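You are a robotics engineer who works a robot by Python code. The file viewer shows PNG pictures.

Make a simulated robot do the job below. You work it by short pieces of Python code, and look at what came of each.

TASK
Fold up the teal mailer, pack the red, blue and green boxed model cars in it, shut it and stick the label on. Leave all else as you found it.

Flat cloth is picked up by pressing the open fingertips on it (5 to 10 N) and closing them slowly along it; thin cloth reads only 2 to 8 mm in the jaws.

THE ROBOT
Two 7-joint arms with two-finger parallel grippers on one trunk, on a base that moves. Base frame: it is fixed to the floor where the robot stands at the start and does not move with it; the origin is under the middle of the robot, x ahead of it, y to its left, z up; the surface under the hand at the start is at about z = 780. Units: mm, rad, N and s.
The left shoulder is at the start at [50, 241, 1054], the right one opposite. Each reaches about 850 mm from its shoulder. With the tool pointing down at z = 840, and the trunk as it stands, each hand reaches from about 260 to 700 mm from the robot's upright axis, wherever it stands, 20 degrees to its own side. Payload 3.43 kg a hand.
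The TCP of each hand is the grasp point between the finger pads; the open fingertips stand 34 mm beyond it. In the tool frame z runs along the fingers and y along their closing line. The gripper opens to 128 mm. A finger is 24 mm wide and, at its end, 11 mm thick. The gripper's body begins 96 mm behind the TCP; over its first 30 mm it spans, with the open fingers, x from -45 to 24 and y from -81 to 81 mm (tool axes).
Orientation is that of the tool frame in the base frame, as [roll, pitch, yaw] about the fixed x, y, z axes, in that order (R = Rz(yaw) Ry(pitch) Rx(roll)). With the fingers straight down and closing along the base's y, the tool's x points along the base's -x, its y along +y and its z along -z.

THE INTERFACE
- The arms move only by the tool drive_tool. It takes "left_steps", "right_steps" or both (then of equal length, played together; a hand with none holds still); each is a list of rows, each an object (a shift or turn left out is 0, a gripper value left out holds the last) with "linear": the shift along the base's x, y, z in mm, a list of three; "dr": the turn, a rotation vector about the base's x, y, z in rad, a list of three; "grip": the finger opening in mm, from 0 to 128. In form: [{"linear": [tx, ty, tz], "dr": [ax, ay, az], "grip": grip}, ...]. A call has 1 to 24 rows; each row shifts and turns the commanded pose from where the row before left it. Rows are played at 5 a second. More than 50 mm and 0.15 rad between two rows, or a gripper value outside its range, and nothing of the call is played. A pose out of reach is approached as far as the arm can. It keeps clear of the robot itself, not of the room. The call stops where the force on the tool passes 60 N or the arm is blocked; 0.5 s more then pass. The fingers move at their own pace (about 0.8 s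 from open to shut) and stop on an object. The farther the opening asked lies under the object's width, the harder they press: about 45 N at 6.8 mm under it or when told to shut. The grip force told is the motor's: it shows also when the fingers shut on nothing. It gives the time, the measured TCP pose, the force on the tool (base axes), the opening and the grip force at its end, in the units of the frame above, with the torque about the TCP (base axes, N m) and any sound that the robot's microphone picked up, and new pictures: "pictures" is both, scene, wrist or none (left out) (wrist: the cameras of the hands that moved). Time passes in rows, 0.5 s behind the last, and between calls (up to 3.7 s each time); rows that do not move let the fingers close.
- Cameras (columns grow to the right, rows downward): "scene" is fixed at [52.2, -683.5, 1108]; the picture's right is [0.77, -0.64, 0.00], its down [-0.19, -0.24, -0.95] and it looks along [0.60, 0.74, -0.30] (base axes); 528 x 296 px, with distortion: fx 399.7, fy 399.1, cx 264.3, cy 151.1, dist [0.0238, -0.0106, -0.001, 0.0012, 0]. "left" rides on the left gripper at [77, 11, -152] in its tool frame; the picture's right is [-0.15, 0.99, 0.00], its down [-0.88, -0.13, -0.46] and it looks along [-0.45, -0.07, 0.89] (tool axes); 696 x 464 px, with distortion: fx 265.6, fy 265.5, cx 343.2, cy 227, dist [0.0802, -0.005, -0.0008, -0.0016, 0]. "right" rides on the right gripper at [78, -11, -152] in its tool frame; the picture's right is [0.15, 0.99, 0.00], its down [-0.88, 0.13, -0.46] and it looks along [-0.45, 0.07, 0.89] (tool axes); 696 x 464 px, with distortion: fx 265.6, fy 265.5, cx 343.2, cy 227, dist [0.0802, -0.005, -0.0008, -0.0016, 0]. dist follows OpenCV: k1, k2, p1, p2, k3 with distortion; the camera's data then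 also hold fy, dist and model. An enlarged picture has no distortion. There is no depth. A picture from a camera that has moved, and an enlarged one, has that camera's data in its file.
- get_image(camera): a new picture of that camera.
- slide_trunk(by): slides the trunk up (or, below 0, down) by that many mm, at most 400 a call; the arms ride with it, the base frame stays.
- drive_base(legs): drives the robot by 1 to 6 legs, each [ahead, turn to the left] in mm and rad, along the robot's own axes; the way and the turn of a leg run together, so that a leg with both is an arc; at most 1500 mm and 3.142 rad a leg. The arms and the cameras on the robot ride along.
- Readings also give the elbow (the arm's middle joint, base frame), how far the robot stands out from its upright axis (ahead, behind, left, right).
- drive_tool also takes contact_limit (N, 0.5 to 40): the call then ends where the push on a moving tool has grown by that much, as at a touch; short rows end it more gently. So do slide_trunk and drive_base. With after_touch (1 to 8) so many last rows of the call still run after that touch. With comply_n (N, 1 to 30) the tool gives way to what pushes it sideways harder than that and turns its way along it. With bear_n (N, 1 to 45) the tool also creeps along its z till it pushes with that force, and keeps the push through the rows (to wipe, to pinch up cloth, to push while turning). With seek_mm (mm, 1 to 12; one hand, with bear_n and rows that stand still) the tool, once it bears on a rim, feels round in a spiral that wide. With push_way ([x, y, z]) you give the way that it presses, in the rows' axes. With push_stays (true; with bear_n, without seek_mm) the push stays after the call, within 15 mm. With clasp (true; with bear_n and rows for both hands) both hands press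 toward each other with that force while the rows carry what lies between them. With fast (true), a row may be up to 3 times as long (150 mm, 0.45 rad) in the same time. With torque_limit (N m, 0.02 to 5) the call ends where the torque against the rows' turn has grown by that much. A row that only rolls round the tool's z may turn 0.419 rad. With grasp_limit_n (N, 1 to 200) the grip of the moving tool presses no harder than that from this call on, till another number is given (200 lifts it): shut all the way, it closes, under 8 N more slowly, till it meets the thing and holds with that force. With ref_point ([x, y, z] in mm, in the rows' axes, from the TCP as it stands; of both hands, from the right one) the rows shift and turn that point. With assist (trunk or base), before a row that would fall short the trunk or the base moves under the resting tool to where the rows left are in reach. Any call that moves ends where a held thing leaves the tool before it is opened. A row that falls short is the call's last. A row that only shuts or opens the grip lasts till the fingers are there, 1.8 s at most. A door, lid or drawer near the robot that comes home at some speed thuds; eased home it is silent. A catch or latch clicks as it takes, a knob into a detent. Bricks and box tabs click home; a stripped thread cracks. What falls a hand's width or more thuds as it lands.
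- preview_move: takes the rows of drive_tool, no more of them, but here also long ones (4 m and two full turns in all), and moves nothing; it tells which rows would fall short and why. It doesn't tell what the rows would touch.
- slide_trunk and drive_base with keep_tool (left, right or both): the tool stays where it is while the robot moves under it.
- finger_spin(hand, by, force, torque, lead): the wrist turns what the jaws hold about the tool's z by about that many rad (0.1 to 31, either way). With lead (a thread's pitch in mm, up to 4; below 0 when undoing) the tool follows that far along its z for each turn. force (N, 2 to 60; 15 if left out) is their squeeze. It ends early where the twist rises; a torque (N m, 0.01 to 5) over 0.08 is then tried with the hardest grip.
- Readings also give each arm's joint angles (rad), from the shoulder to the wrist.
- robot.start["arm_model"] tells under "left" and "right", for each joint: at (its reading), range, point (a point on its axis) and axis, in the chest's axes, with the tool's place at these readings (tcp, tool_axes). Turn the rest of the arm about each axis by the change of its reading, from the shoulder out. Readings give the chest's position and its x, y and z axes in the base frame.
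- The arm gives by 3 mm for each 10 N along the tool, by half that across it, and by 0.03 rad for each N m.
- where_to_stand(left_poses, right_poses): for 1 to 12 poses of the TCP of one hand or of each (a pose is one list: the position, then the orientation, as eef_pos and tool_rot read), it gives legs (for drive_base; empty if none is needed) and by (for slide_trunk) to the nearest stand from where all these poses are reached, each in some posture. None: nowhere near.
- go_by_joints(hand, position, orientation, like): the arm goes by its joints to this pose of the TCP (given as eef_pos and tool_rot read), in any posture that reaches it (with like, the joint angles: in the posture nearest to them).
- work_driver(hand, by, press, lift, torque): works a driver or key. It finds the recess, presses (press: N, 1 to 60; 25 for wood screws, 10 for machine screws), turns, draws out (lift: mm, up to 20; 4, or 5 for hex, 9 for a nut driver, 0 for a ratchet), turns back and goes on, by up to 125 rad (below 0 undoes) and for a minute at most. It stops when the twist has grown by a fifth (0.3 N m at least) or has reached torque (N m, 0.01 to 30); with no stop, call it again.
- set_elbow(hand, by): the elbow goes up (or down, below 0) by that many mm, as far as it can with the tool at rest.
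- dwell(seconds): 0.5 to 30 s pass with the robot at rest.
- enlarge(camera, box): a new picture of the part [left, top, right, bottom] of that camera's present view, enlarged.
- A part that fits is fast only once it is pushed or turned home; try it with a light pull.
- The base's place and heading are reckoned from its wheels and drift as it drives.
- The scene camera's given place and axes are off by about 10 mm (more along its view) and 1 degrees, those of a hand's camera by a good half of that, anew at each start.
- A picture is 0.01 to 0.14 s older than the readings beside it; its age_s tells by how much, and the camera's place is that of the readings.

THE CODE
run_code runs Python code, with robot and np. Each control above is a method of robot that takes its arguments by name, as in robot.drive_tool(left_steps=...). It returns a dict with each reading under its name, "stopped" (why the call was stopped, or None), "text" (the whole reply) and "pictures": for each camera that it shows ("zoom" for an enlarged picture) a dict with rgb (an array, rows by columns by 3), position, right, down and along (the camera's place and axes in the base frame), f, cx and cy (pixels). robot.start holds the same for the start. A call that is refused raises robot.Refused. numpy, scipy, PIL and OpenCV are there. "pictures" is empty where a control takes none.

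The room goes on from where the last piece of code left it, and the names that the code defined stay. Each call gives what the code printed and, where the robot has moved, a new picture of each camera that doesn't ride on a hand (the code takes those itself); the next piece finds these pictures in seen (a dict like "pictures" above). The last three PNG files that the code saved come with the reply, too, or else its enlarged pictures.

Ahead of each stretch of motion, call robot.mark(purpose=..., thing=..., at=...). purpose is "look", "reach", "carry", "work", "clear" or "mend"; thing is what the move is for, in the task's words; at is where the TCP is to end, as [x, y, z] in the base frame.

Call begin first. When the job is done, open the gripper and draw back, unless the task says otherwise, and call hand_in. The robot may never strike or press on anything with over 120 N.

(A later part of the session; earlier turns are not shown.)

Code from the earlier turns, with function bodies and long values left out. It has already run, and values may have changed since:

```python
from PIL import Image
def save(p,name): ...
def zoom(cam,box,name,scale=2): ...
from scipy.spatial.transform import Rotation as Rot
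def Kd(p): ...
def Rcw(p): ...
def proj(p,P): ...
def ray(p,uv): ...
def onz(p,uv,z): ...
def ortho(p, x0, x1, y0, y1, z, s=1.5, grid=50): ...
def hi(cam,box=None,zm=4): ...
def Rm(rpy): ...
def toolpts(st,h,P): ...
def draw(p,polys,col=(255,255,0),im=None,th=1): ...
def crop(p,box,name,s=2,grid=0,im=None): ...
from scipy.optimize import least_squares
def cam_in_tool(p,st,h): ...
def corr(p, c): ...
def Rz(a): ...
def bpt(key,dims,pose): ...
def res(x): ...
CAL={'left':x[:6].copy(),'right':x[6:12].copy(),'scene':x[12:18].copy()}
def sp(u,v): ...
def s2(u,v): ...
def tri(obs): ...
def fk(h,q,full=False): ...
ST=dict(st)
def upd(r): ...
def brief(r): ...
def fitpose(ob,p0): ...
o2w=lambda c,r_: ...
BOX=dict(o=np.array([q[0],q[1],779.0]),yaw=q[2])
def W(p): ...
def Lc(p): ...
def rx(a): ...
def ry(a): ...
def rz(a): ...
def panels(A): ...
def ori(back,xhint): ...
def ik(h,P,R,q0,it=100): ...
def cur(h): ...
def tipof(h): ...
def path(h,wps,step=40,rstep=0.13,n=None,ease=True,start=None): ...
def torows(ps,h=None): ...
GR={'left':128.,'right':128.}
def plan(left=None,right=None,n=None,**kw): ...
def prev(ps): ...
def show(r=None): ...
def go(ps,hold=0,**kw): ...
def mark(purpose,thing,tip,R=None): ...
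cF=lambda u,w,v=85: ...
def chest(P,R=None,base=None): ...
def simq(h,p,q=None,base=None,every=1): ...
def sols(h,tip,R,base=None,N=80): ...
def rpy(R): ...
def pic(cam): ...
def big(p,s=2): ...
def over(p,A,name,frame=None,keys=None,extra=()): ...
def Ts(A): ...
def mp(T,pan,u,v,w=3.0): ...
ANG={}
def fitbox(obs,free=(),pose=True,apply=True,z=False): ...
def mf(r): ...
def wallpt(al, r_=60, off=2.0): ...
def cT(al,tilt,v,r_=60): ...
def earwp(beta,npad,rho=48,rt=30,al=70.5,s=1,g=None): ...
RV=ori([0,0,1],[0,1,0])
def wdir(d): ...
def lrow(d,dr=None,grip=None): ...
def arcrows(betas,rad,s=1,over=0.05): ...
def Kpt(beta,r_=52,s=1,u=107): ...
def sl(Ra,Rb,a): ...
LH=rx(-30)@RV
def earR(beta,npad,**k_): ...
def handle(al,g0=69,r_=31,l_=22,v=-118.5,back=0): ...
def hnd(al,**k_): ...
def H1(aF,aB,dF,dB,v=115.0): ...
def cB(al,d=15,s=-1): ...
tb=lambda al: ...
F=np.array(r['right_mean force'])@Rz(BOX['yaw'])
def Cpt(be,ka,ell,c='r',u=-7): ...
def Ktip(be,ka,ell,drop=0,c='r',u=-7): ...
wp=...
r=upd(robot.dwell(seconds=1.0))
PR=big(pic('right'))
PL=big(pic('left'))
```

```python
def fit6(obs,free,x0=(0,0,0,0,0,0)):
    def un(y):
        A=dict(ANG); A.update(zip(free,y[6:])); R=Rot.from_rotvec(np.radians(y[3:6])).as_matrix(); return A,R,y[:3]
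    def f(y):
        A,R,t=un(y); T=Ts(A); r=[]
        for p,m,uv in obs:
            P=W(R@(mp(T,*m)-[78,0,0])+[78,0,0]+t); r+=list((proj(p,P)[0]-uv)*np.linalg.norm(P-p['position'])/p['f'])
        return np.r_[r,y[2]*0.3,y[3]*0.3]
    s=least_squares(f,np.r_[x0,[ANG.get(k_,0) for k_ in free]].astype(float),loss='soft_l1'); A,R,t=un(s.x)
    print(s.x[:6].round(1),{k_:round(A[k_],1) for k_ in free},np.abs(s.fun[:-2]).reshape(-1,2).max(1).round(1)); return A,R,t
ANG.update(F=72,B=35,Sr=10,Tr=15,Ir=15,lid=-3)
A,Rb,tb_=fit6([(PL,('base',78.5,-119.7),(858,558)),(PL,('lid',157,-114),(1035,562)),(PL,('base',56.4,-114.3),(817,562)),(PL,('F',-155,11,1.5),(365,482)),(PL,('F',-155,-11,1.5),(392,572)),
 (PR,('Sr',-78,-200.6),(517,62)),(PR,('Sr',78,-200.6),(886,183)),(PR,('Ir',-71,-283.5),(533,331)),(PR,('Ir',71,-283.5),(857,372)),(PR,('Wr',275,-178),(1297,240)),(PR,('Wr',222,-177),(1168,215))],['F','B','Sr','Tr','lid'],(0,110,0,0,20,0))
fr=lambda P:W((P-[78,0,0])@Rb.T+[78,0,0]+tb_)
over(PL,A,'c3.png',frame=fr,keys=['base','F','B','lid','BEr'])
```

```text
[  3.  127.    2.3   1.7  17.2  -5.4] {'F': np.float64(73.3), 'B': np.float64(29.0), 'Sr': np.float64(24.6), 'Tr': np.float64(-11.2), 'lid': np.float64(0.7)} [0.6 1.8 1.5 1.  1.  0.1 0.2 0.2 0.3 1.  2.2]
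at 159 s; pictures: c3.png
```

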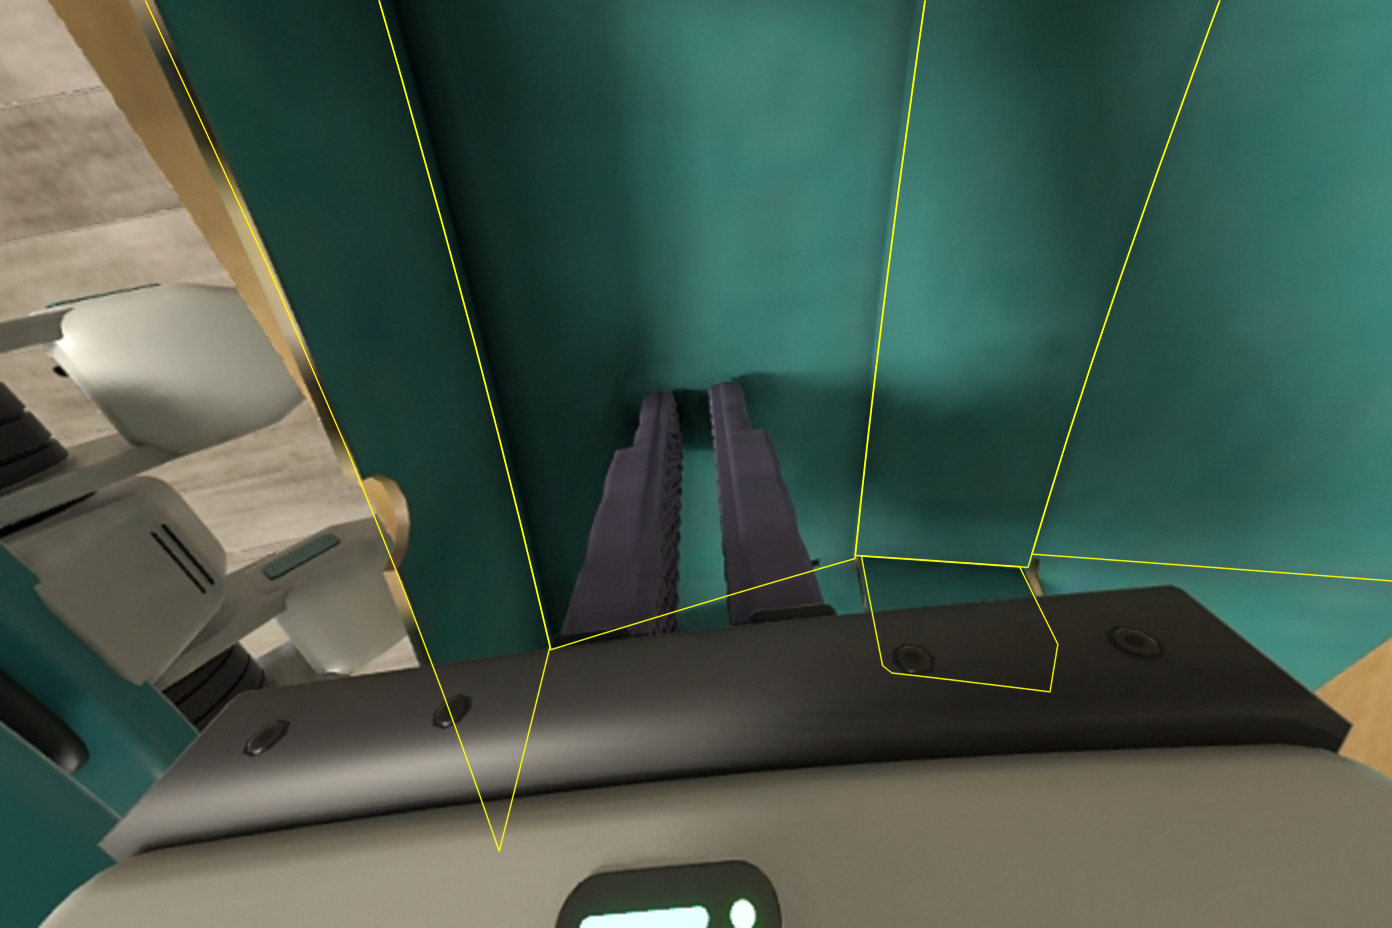

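```python
GR['left']=13
mark('mend','teal mailer (press its floor flat again)',(0,117,9),LH)
wl=[((1,117,30),rx(-10)@RV,35),((0,117,20),rx(-22)@RV,50),((0,117,13),LH,50)]
wr=[((-8,-200,118),RV,0),((-8,-300,100),RV,0),((-8,-330,70),RV,0)]
ps=plan(left=wl,right=wr,step=32); pr=prev(ps)
r=go(ps)
r=upd(robot.drive_tool(left_steps=[{}]*5,bear_n=10,push_way=[0,0,-1])); show(r)
PL=big(pic('left')); Image.fromarray(PL['rgb']).save('c3.png')
z2=zoom('scene',[95,60,315,183],'c1.png',2)
```

```text
{'left': 8, 'right': 8} every row is in reach
t 162.0 stopped: None
["left joints allow a turn about the tool's z of: [2.269, -3.84]", "right joints allow a turn about the tool's z of: [3.665, -2.269]", 'stops so far: 1, the hardest at 76 N']
left tip [ -0.9 116.2  13.6] back [0.   0.51 0.86] x [ 0.    0.86 -0.51] F [-0.5 -0.2  0. ] M [0.03 0.01 0.03] op 50.2 0.1 q [ 1.22  0.88 -1.27  1.86  1.72 -1.25 -0.75]
right tip [  -8.4 -331.9   69. ] back [ 0. -0.  1.] x [0. 1. 0.] F [ 0.2 -0.9  0.1] M [ 0.   -0.01  0.02] op 0.0 34.8 q [ 1.52  1.25 -1.35  2.   -1.51  1.73 -0.74]
t 163.2 stopped: None
["left joints allow a turn about the tool's z of: [2.269, -3.84]", 'stops so far: 1, the hardest at 76 N']
left tip [  0.1 115.4   9.1] back [0.   0.51 0.86] x [ 0.    0.86 -0.51] F [-1.8  2.7  9.5] M [-0.01  0.12 -0.02] op 50.2 0.8 q [ 1.21  0.88 -1.27  1.86  1.72 -1.25 -0.76]
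right tip [  -9.  -330.2   69.4] back [ 0. -0.  1.] x [0. 1. 0.] F [-0.3 -0.2 -0.6] M [-0.03  0.01 -0.02] op 0.0 35.0 q [ 1.52  1.25 -1.35  2.   -1.51  1.73 -0.74]
at 163 s; pictures: scene, c3.png, c1.png
```

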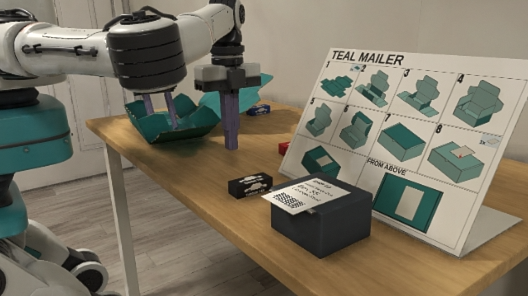

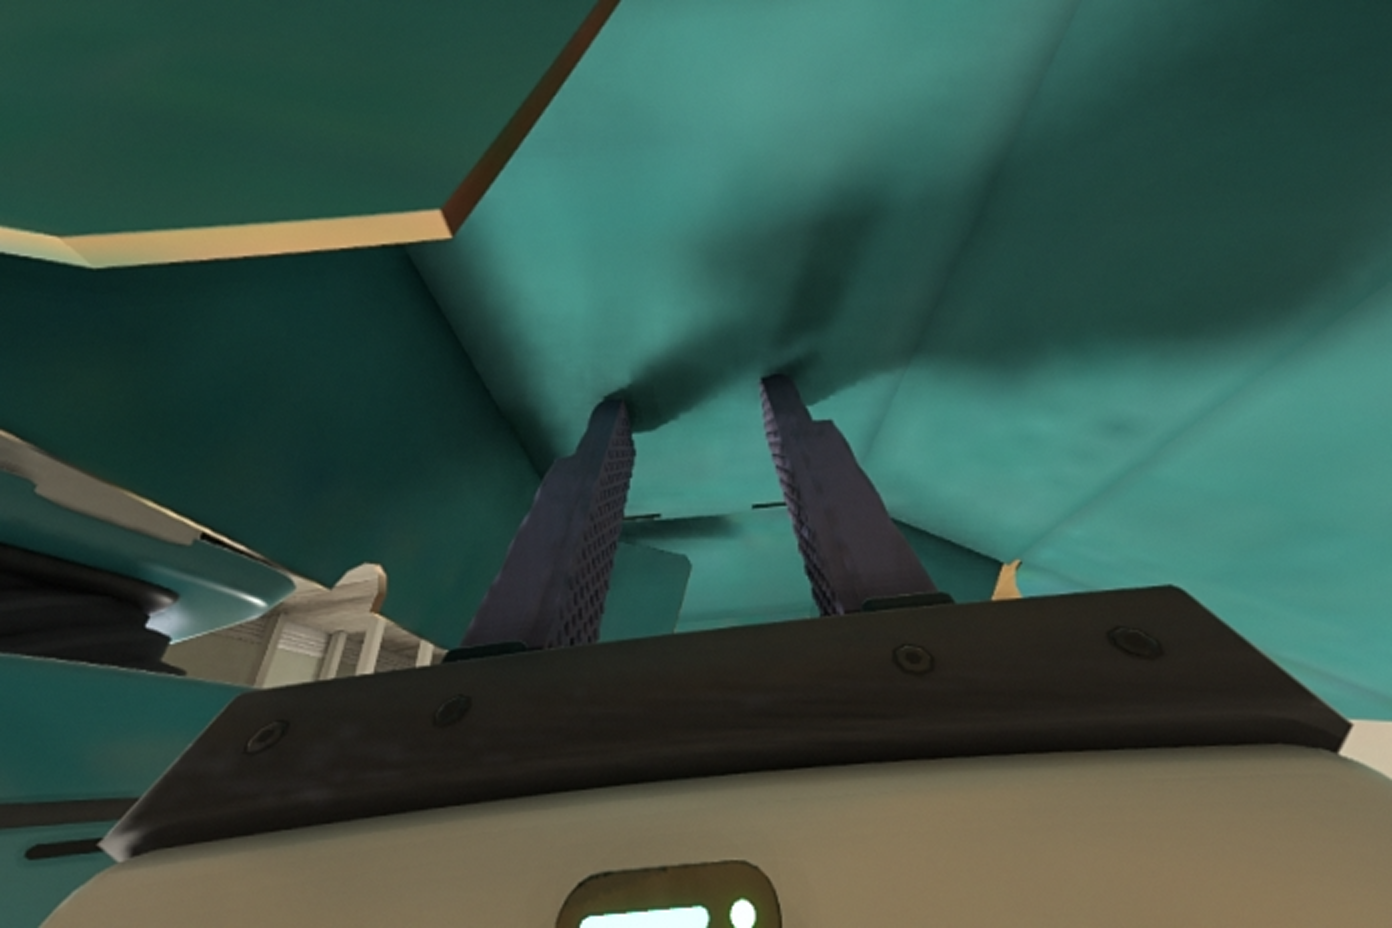

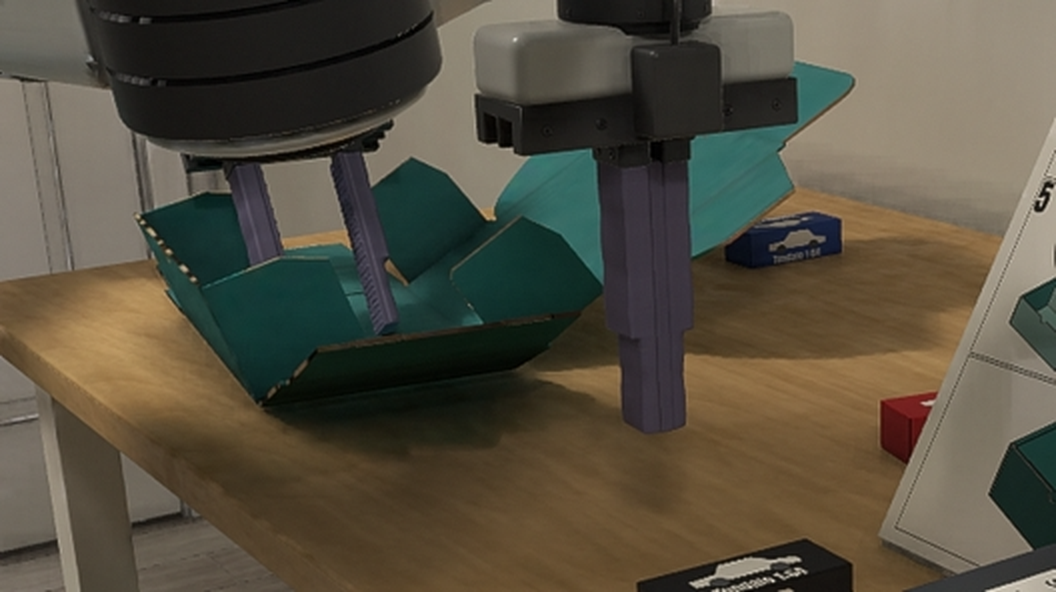

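```python
t0,R0=tipof('left')
tgt=np.array([2,-40,t0[2]]); Rt=rz(8)@R0
mark('mend','teal mailer (slide it back)',tgt,Rt)
ps=plan(left=[(tgt,Rt,50)],n=11)
r=go(ps,hold=1,bear_n=10,push_way=[0,0,-1]); mf(r)
PL=big(pic('left')); Image.fromarray(PL['rgb']).save('c3.png')
PR=big(pic('right')); Image.fromarray(PR['rgb']).save('c2.png')
z2=zoom('scene',[95,60,315,183],'c1.png',2)
```

```text
t 165.9 stopped: None
["left joints allow a turn about the tool's z of: [2.793, -3.665]", 'stops so far: 1, the hardest at 76 N']
left tip [  1.2 -38.5   9.4] back [-0.07  0.49  0.87] x [-0.11  0.86 -0.5 ] F [-0.5  3.4  9. ] M [ 0.05  0.06 -0.02] op 50.2 0.0 q [ 1.25  0.48 -1.35  1.84  1.42 -1.2  -0.21]
right tip [  -8.9 -329.9   69.7] back [ 0. -0.  1.] x [0. 1. 0.] F [-0.1  0.2  0.5] M [-0.01  0.01 -0.01] op 0.0 34.9 q [ 1.52  1.25 -1.35  2.   -1.51  1.73 -0.74]
{}
at 166 s; pictures: scene, c3.png, c2.png, c1.png
```

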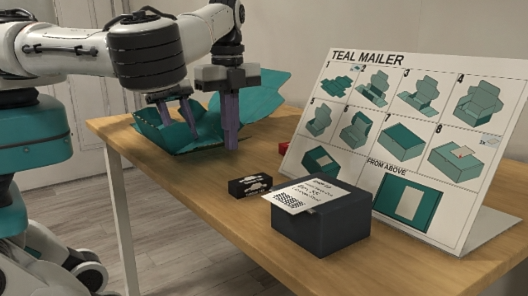

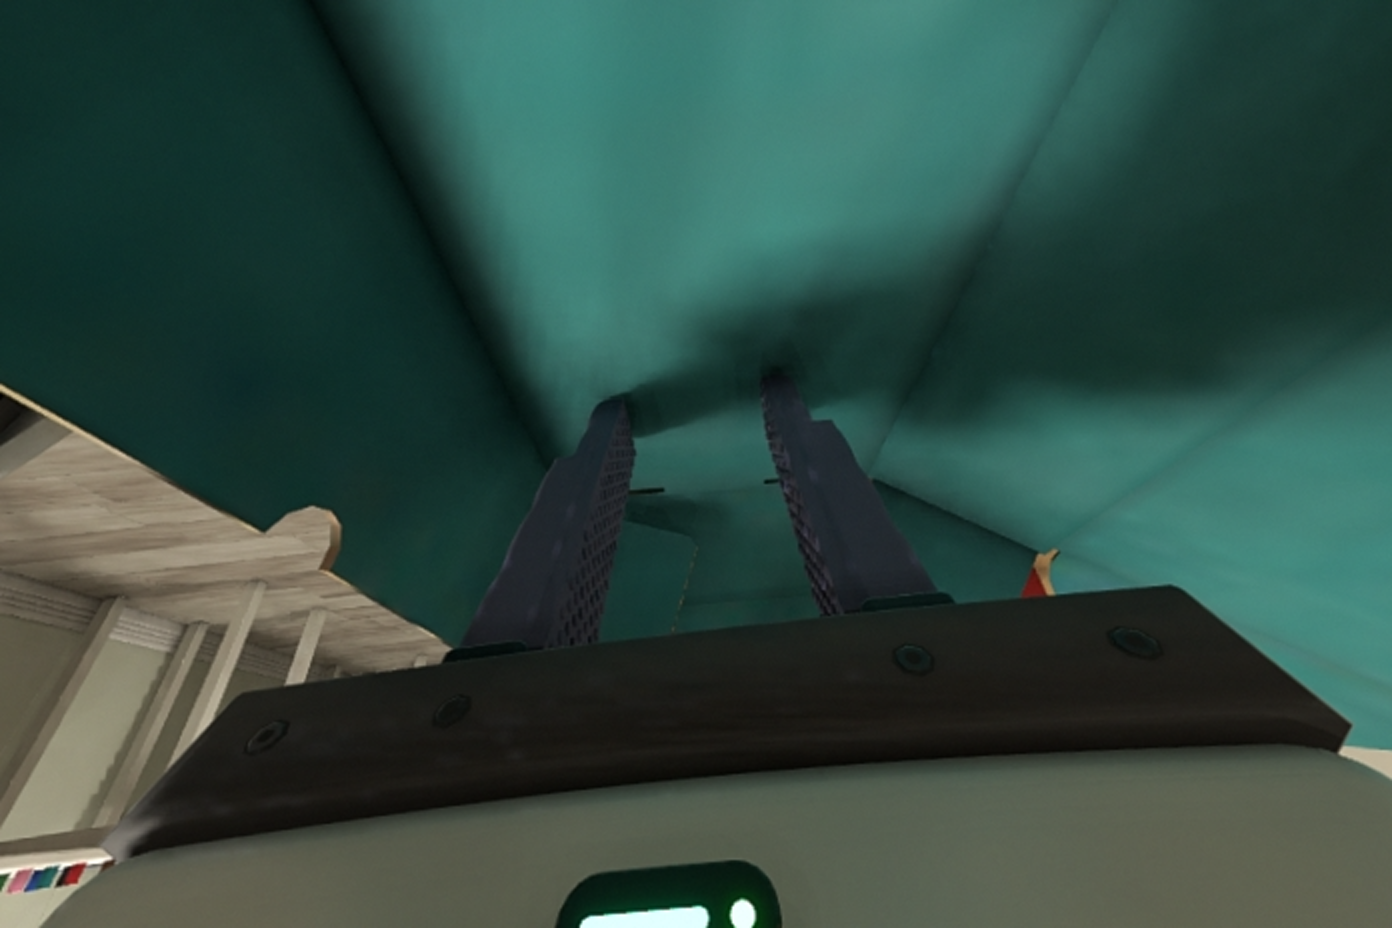

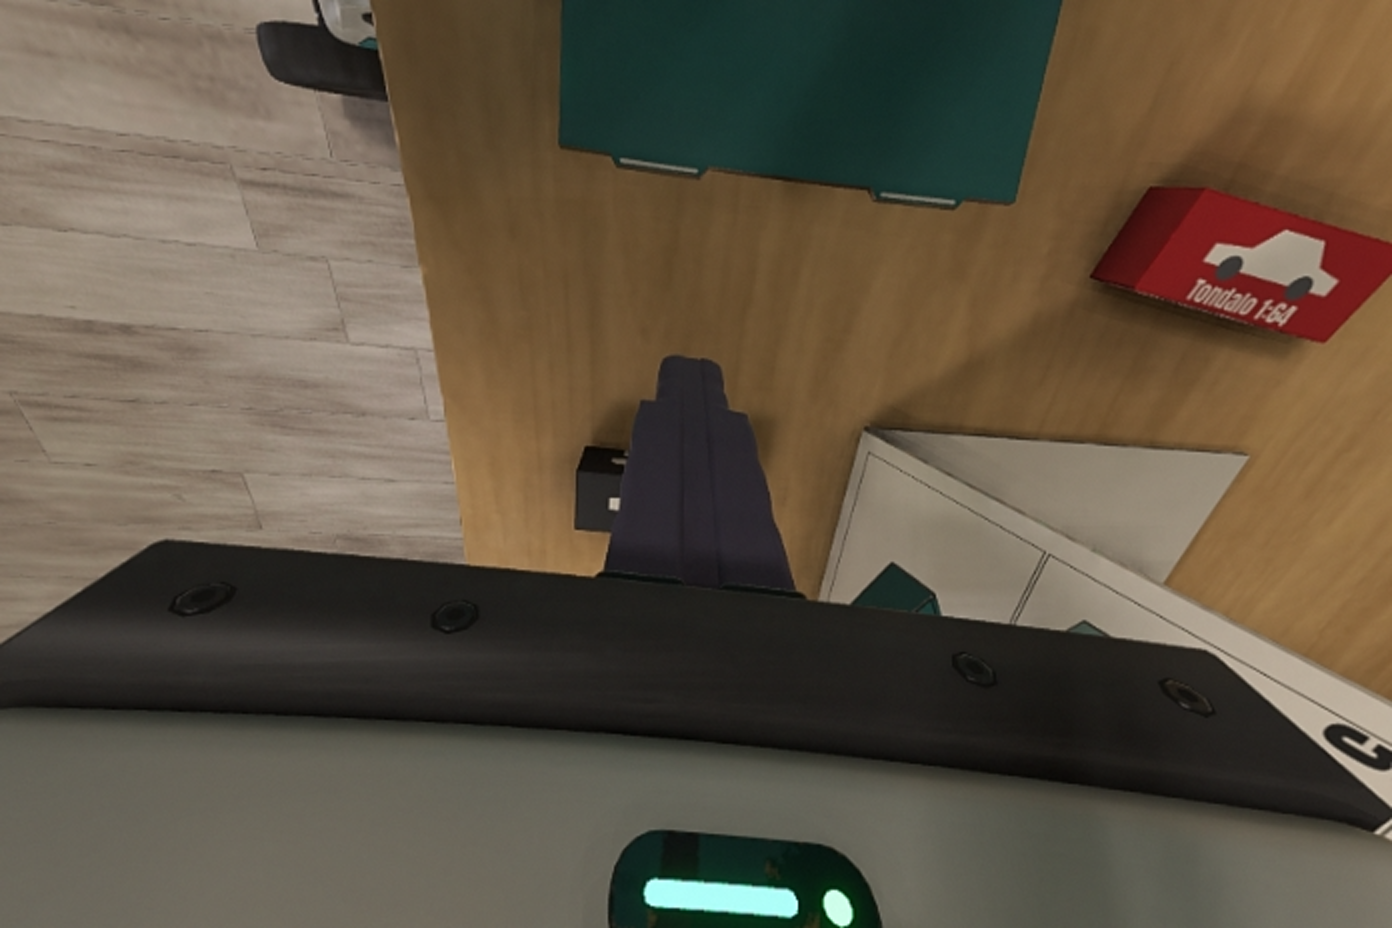

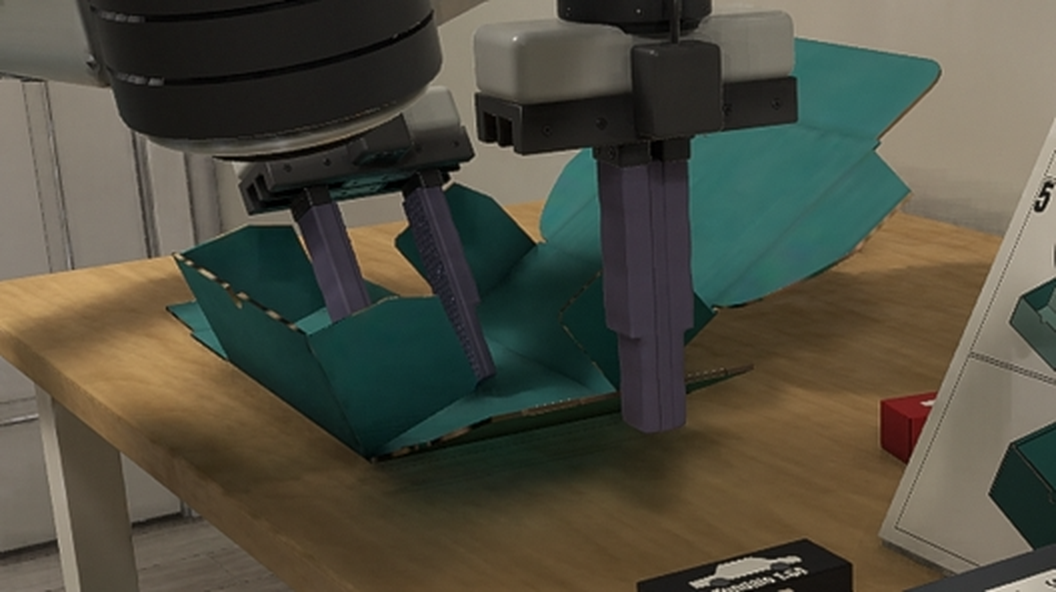

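```python
DRIFT=dict(a=np.array([549.8,322.5,780.6]),b=np.array([562.96,314.42,782.5]),yaw=-0.012)
def scn(p):
    q=corr(p,CAL['scene']); R=Rz(DRIFT['yaw']); q['position']=DRIFT['b']+R@(q['position']-DRIFT['a'])
    for k_ in('right','down','along'): q[k_]=R@q[k_]
    return q
zs=big(scn(z2))
ANG.update(A); ANG.update(Tr=2,Ir=2,Sr=20,lid=0,FEr=93,BEr=90)
fitbox([(PL,('base',78.5,-119.7),(873,479)),(PL,('lid',157,-112),(1057,550)),(PL,('base',-24.8,-114.3),(663,490)),(PL,('base',24.8,-114.3),(765,481)),(PL,('F',-155,11,1.5),(266,531)),(PL,('F',-155,-11,1.5),(325,572)),
 (PR,('Ir',-71,-283.5),(559,145)),(PR,('Ir',71,-283.5),(1017,201)),(PL,('FEr',-83,-190,3),(697,546)),
 (zs,('base',-78.5,-120,1.5),(371,459)),(zs,('F',-155,-118,1.5),(300,332)),(zs,('F',-155,118,1.5),(173,255)),(zs,('Ir',71,-283.5,1.5),(751,367)),(zs,('lid',157,112),(541,242)),(zs,('lid',157,-112),(716,309)),(zs,('lid',307,-110),(880,146))],free=['F','B','Sr','lid','FEr'])
show(); over(zs,ANG,'c1.png'); print(Lc(ST['chest position']),BOX)
```

```text
shift [ 9.9 10.1  0. ] dyaw deg 0.92 {'F': np.float64(70.8), 'B': np.float64(35.4), 'Sr': np.float64(20.1), 'lid': np.float64(-2.3), 'FEr': np.float64(84.7)} res mm [0.3 1.2 1.  0.5 2.1 2.7 1.9 1.5 0.3 4.3 2.6 0.3 2.1 0.8 4.6 0.4]
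left tip [ -9.5 -48.5   9.4] back [-0.06  0.5   0.87] x [-0.1   0.86 -0.5 ] F [-0.4  3.4  9. ] M [ 0.05  0.06 -0.02] op 50.2 0.0 q [ 1.25  0.48 -1.35  1.84  1.42 -1.2  -0.21]
right tip [ -24.3 -339.7   69.7] back [ 0. -0.  1.] x [0.02 1.   0.  ] F [-0.1  0.2  0.5] M [-0.01  0.01 -0.01] op 0.0 34.9 q [ 1.52  1.25 -1.35  2.   -1.51  1.73 -0.74]
[-437.218  -20.402  291.7  ] {'o': array([591.767, 324.582, 780.   ]), 'yaw': np.float64(-0.1301595239496471)}
at 166 s; pictures: c1.png
```

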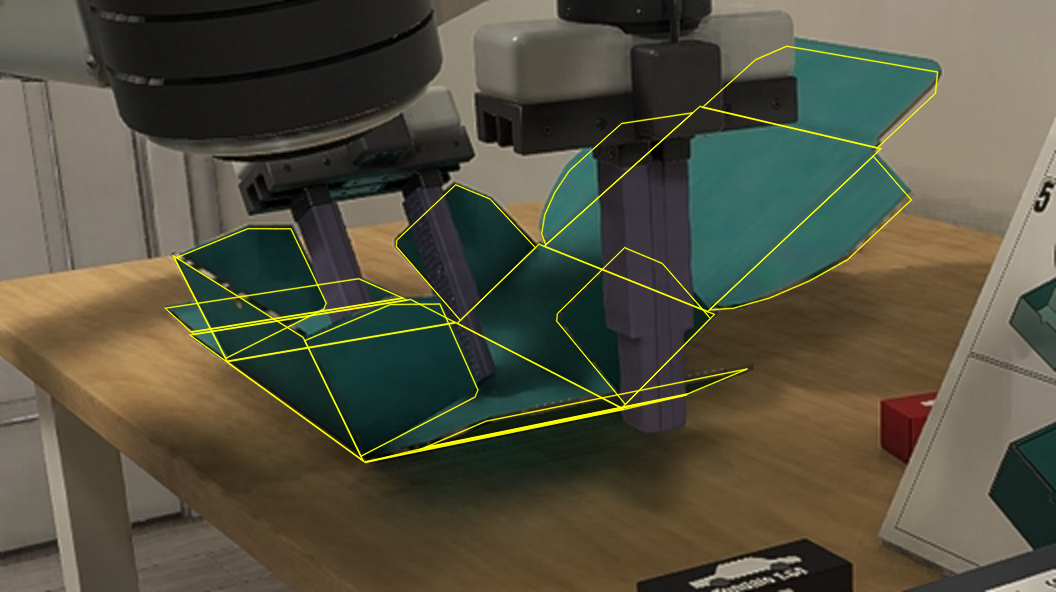

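```python
mark('work','teal mailer (hold its floor down)',tipof('left')[0],LH)
r=upd(robot.drive_tool(left_steps=[{}]*4,bear_n=36,push_way=[0,0,-1],push_stays=True)); show(r)
RI=rx(-15)@RV; print(-RI[:,2],RI[:,0])
E0=mp(Ts(ANG),'Ir',0,-283.5,1.5); print(E0)
Et=lambda v,w:np.array([-2,v-14.2,w-6.6])
mark('work','top creases of the right side wall',Et(-240,78),RI)
r=go(plan(right=[(Et(E0[1]-22,E0[2]+3),rx(-11)@RV,0),(Et(E0[1]-4,E0[2]),RI,0)],step=20))
r=go(plan(right=[(Et(-267,57),RI,0),(Et(-262,59),RI,0)],n=6,ease=False),hold=2,contact_limit=24); mf(r)
z2=zoom('scene',[130,100,270,178],'c1.png',2)
```

```text
t 166.8 stopped: None
["left joints allow a turn about the tool's z of: [2.793, -3.316]", 'stops so far: 1, the hardest at 76 N']
left tip [ -9.5 -48.5   9.2] back [-0.06  0.51  0.86] x [-0.1   0.85 -0.51] F [-2.2 10.1 35.3] M [ 0.05  0.45 -0.04] op 50.2 0.1 q [ 1.24  0.48 -1.34  1.84  1.42 -1.18 -0.22]
right tip [ -26.1 -340.8   70.2] back [-0.  0.  1.] x [ 0.02  1.   -0.  ] F [ 0.5 -0.   0.1] M [-0.05 -0.04  0.02] op 0.0 34.7 q [ 1.52  1.25 -1.35  2.   -1.51  1.73 -0.74]
[-0.     0.259  0.966] [ 0.     0.966 -0.259]
[   0.    -271.558   62.392]
t 168.5 stopped: None
["right joints allow a turn about the tool's z of: [3.491, -2.443]", 'stops so far: 1, the hardest at 76 N']
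left tip [ -9.6 -48.6   9.2] back [-0.06  0.51  0.86] x [-0.1   0.85 -0.51] F [-3.3 10.4 36.2] M [ 0.06  0.47 -0.01] op 50.2 0.1 q [ 1.23  0.49 -1.35  1.84  1.41 -1.18 -0.23]
right tip [   1.8 -289.1   56.7] back [-0.    0.26  0.96] x [ 0.    0.96 -0.26] F [-0.3 -0.2  0.6] M [0.01 0.01 0.05] op 0.0 34.7 q [ 1.54  0.89 -1.46  1.94 -1.69  1.89 -0.5 ]
t 170.3 stopped: None
["right joints allow a turn about the tool's z of: [3.491, -2.443]", 'stops so far: 1, the hardest at 76 N']
left tip [ -9.6 -48.5   9.1] back [-0.06  0.5   0.86] x [-0.1   0.86 -0.51] F [-3.4 11.3 36.7] M [ 0.11  0.46 -0.06] op 50.2 0.0 q [ 1.23  0.49 -1.35  1.83  1.41 -1.18 -0.23]
right tip [  -1.6 -286.4   53.6] back [-0.01  0.28  0.96] x [ 0.01  0.96 -0.28] F [  3.8 -17.7   6.8] M [-0.39 -0.05  0.  ] op 0.0 34.8 q [ 1.53  0.87 -1.47  1.94 -1.7   1.9  -0.46]
{'left': array([-3.57, 11.73, 36.22]), 'right': array([  2.53, -18.69,   8.06])}
at 170 s; pictures: scene, c1.png
```

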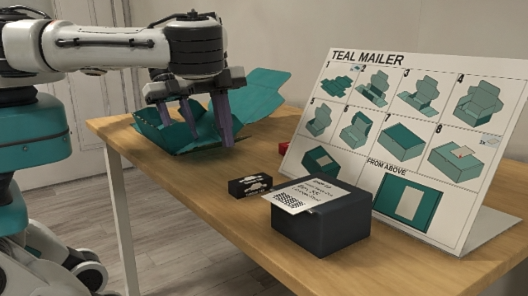

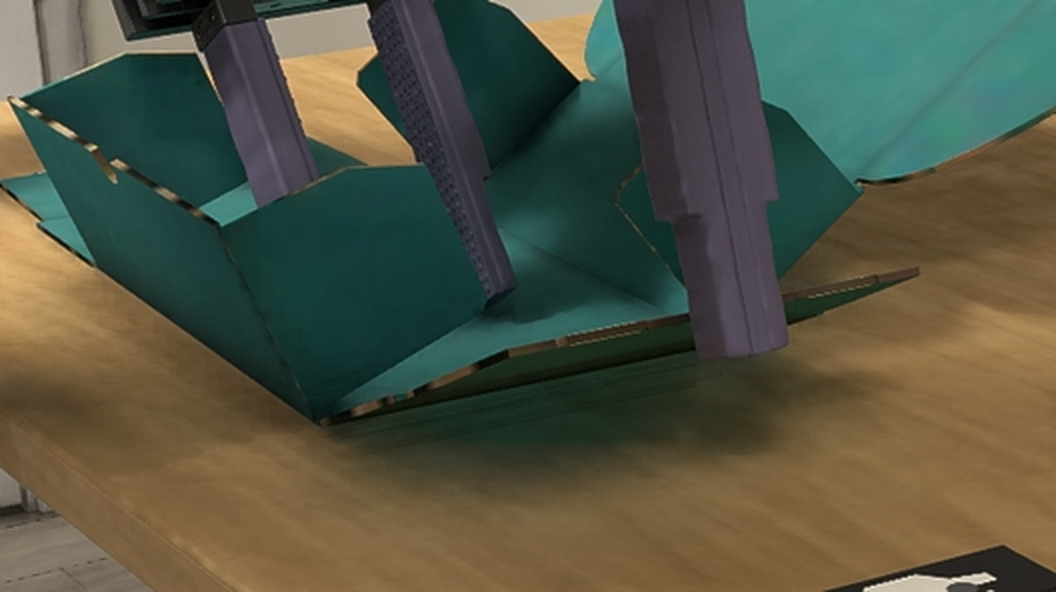

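```python
mark('clear','right side flap of the teal mailer',(0,-300,95),RI)
r=upd(robot.drive_tool(right_steps=[lrow([0,-12,2]),lrow([0,-14,10]),lrow([3,-2,24])])); show(r)
def hnd(al,back=0): return handle(al,g0=44,r_=38,l_=22,v=-118,back=back)
hp=hnd(35,back=66); print(hp[0])
w1=[((35,-255,125),sl(RV,hp[1],0.35),0),((90,-160,125),sl(RV,hp[1],0.8),20),(hp[0],hp[1],34)]
ps=plan(right=w1,step=35); prev(ps)
allp=path('right',w1+[hnd(35)]+[hnd(a) for a in range(43,92,8)],n=24,ease=False)
print(robot.preview_move(right_steps=torows(allp))['text'])
mark('reach','back right ear of the teal mailer',*hnd(35))
r=go(ps)
PR=big(pic('right')); over(PR,ANG,'c1.png',keys=['base','Sr','BEr','B','FEr','F','BEl']); Image.fromarray(PR['rgb']).save('c2.png')
```

```text
t 171.4 stopped: None
["right joints allow a turn about the tool's z of: [3.491, -2.443]", 'stops so far: 1, the hardest at 76 N']
left tip [ -9.5 -48.6   9.2] back [-0.06  0.51  0.86] x [-0.1   0.85 -0.51] F [-3.  11.1 36.6] M [ 0.1   0.42 -0.04] op 50.2 0.1 q [ 1.23  0.49 -1.35  1.83  1.41 -1.17 -0.23]
right tip [   0.4 -304.1   87.4] back [0.   0.26 0.97] x [ 0.    0.97 -0.26] F [ 0.3 -0.4 -0.2] M [-0.04  0.   -0.03] op 0.0 34.6 q [ 1.71  0.93 -1.59  1.93 -1.59  1.86 -0.54]
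[ 109.102 -118.     106.105]
{'right': 15} every row is in reach
every row is in reach
t 174.9 stopped: None
["right joints allow a turn about the tool's z of: [5.411, -0.524]", 'stops so far: 1, the hardest at 76 N']
left tip [ -9.5 -48.7   9.2] back [-0.06  0.51  0.86] x [-0.1   0.85 -0.51] F [-2.3  9.6 35.6] M [ 0.08  0.49 -0.04] op 50.2 0.2 q [ 1.23  0.49 -1.35  1.84  1.41 -1.18 -0.23]
right tip [ 109.5 -117.5  104.6] back [0.19 0.01 0.98] x [-0.98 -0.    0.19] F [-0.4 -0.3  0.2] M [-0.01  0.02 -0.02] op 33.9 0.0 q [ 1.69  0.27 -1.55  0.96 -1.37  1.83 -2.37]
at 175 s; pictures: scene, c1.png, c2.png
```

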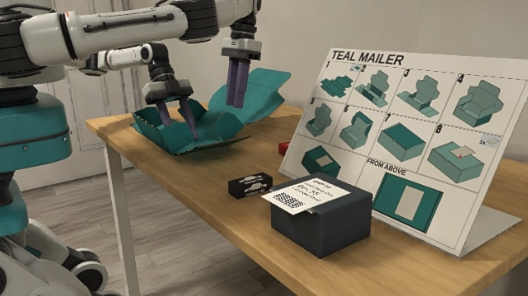

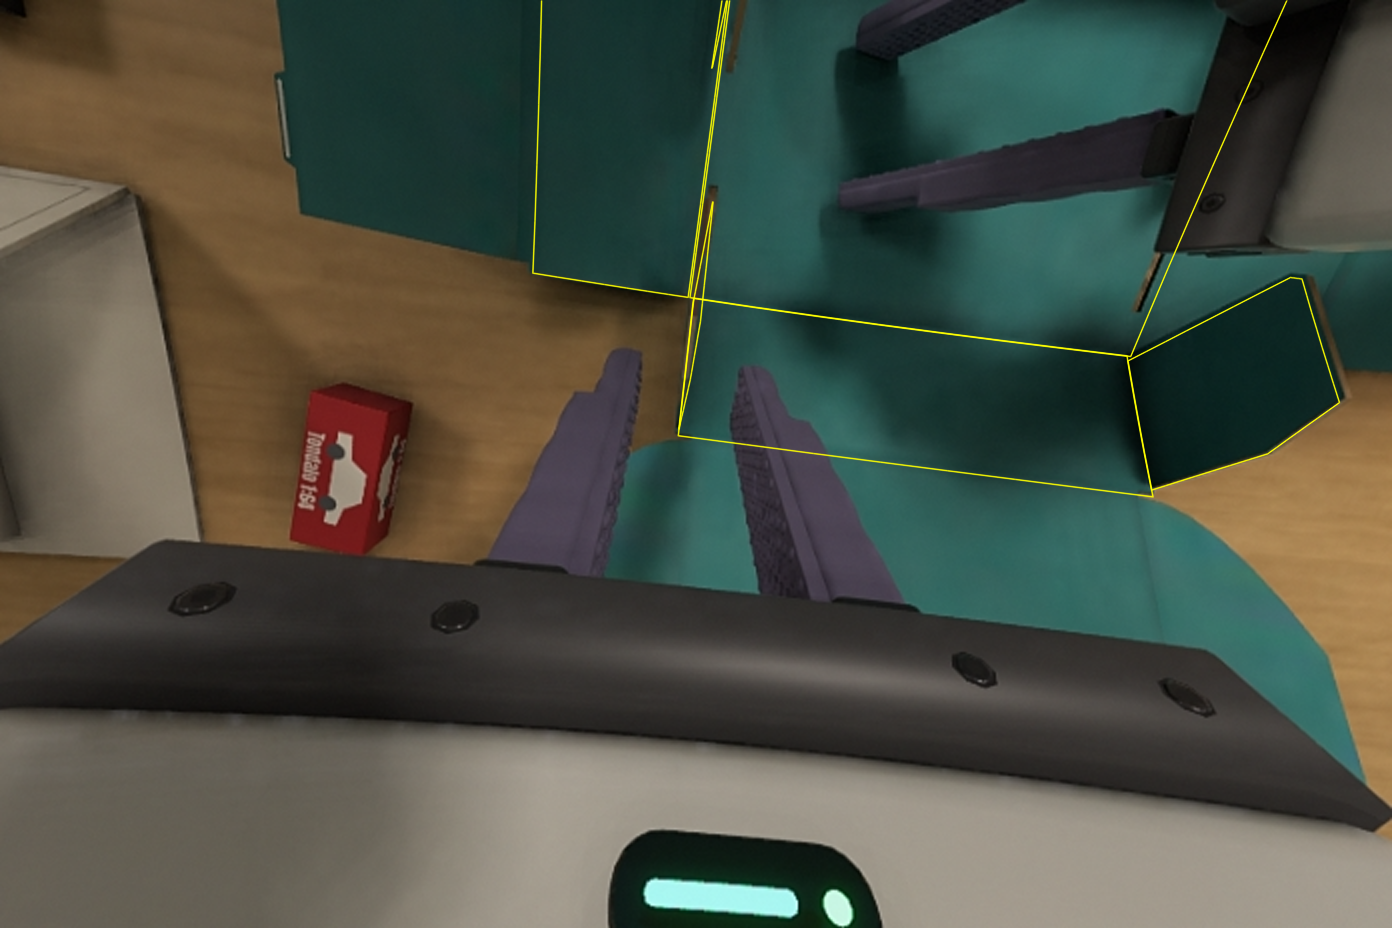

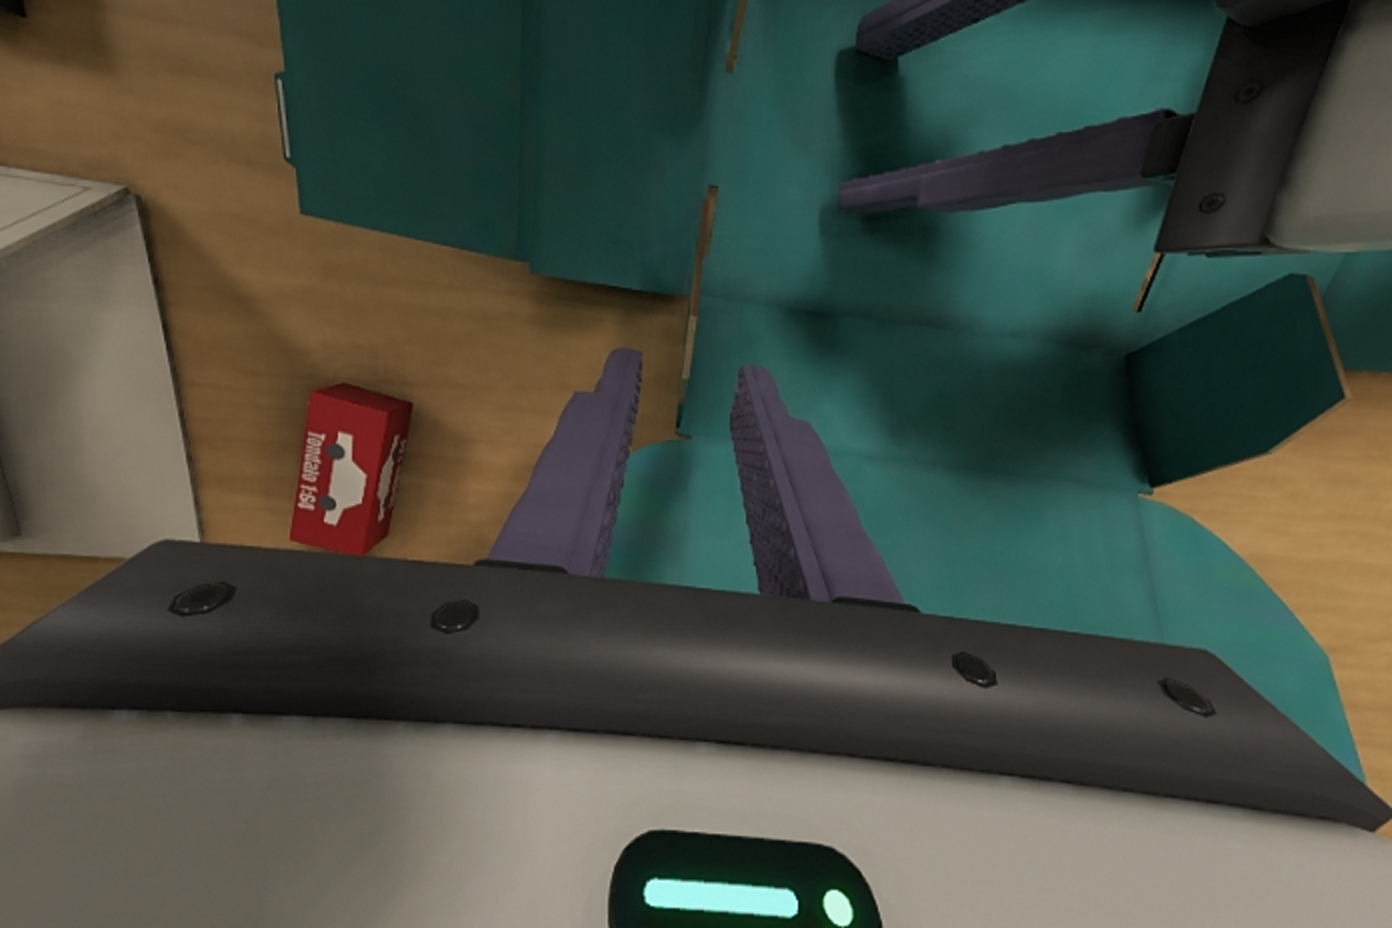

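```python
pr=pic('right'); pl=pic('left')
over(big(pr),ANG,'r.png'); over(big(pl),ANG,'l.png')
z=zoom('scene',[0,40,264,188],'s.png',2)
```

```text
at 175 s; pictures: r.png, l.png, s.png
```

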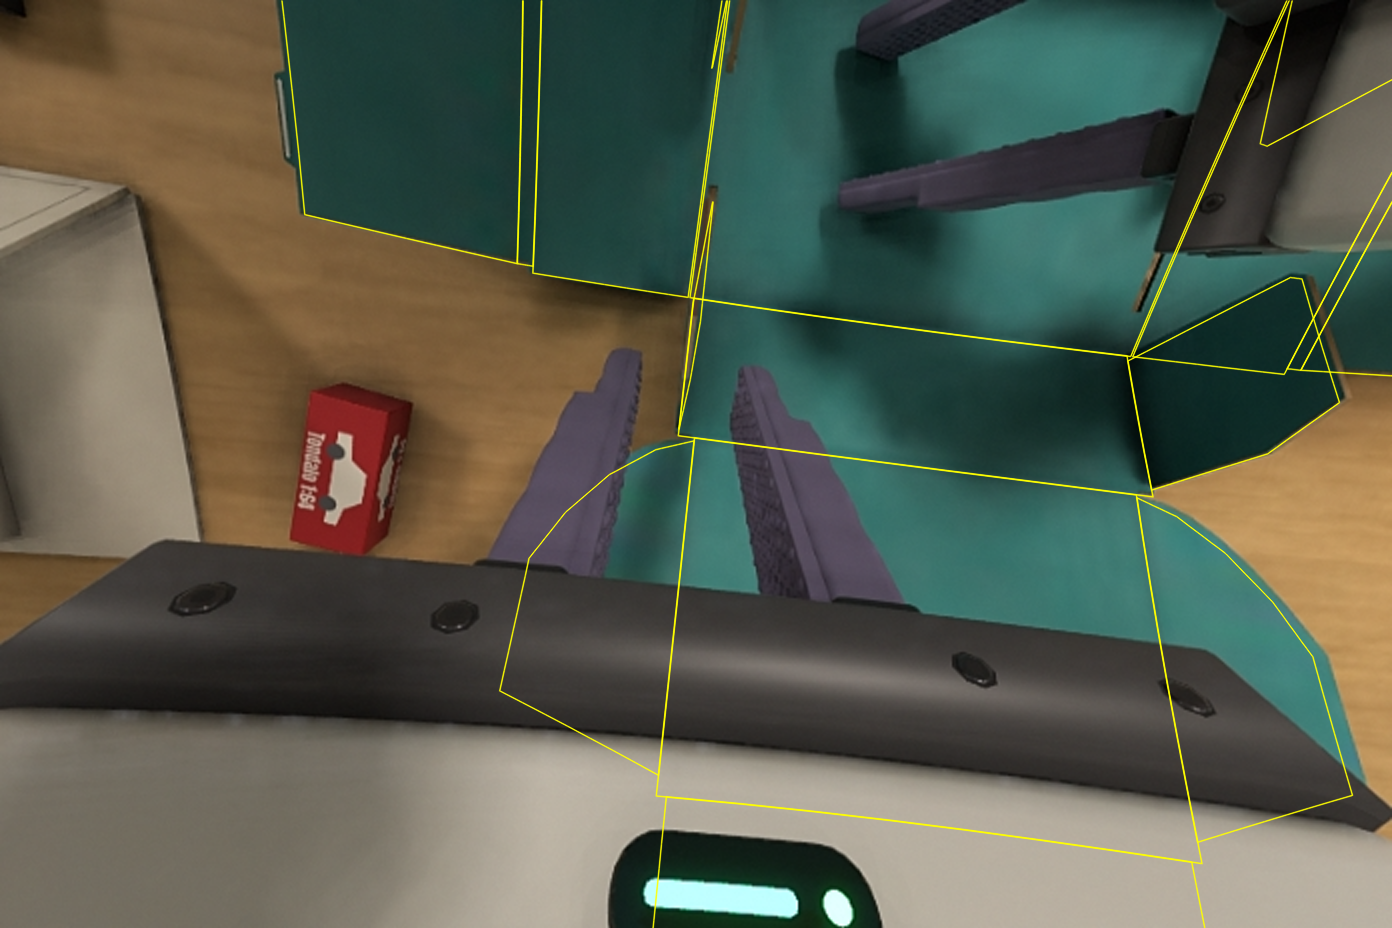

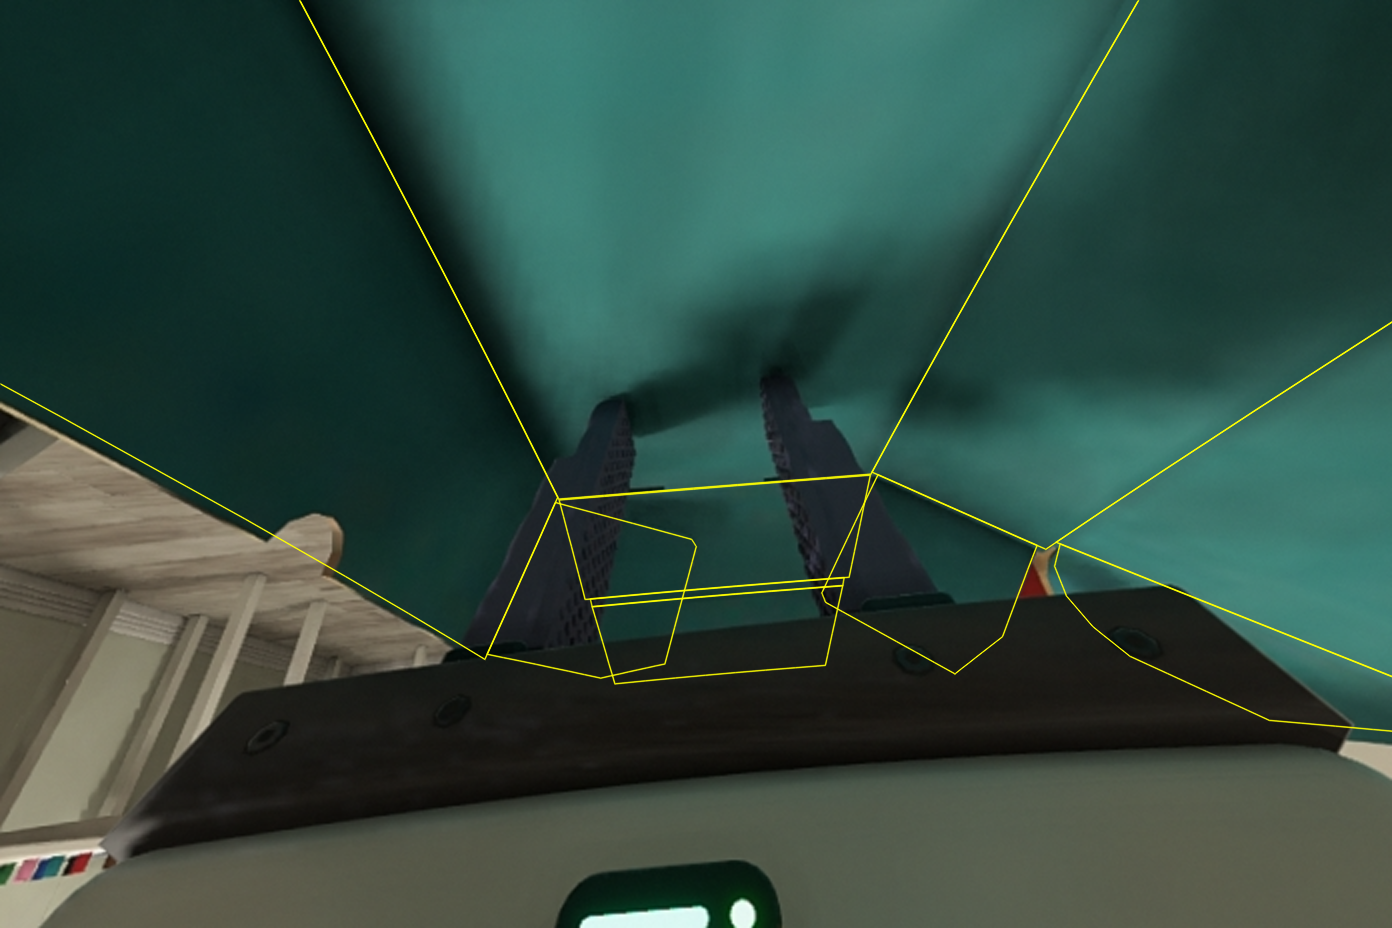

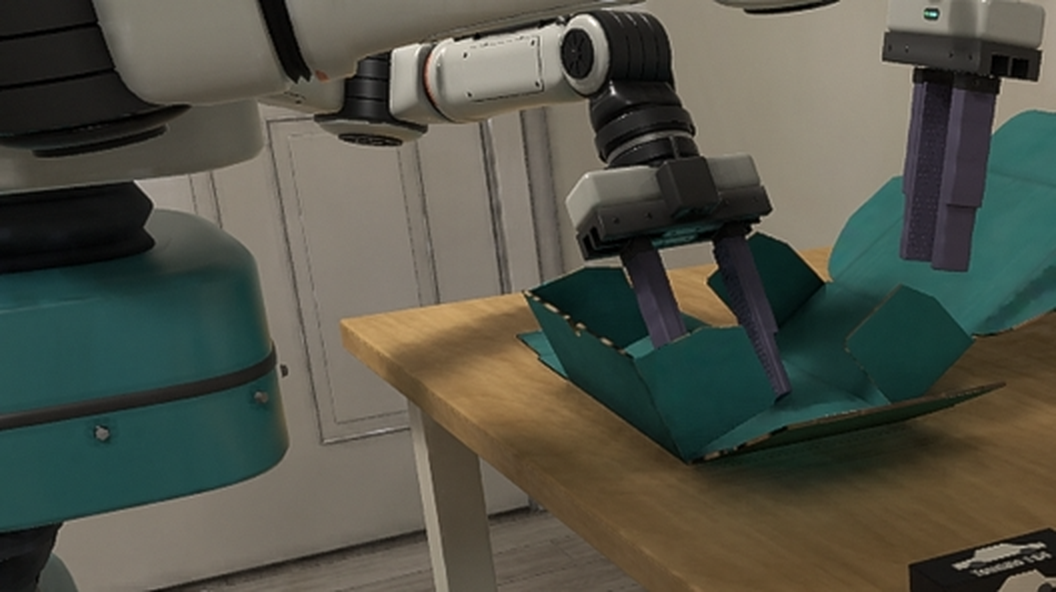

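```python
t,R=hnd(35.4)
mark('reach','back-right ear of the mailer',t,R)
ps=plan(right=[(hnd(35.4,25)[0],R,26),(t,R,14)],n=4)
r=go(ps)
r=upd(robot.drive_tool(right_steps=[{'grip':0}],grasp_limit_n=18)); GR['right']=0; show(r)
pr=pic('right'); over(big(pr),ANG,'r.png')
```

```text
t 176.2 stopped: None
["right joints allow a turn about the tool's z of: [5.411, -0.698]", 'stops so far: 1, the hardest at 76 N']
left tip [ -9.5 -48.8   9.2] back [-0.06  0.51  0.86] x [-0.1   0.85 -0.51] F [-2.8  9.8 36.2] M [ 0.05  0.43 -0.03] op 50.2 0.1 q [ 1.23  0.49 -1.35  1.84  1.41 -1.18 -0.23]
right tip [  94.5 -120.1   42.6] back [ 0.18 -0.    0.98] x [-0.98  0.    0.18] F [-0.2 -0.1  0.1] M [-0.01 -0.   -0.02] op 14.1 0.0 q [ 1.59  0.35 -1.57  1.12 -1.42  1.71 -2.3 ]
t 177.1 stopped: None
["right joints allow a turn about the tool's z of: [5.411, -0.698]", 'stops so far: 1, the hardest at 76 N']
left tip [ -9.5 -49.    9.2] back [-0.06  0.51  0.86] x [-0.1   0.85 -0.51] F [-2.7  9.3 35.7] M [ 0.02  0.45 -0.1 ] op 50.2 0.1 q [ 1.23  0.49 -1.35  1.83  1.41 -1.18 -0.23]
right tip [  96.1 -116.8   42.6] back [ 0.19 -0.01  0.98] x [-0.98 -0.    0.19] F [-0.5  2.2 -0.8] M [ 0.09 -0.02  0.04] op 2.1 42.2 q [ 1.59  0.34 -1.57  1.11 -1.41  1.71 -2.31]
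at 177 s; pictures: scene, r.png
```

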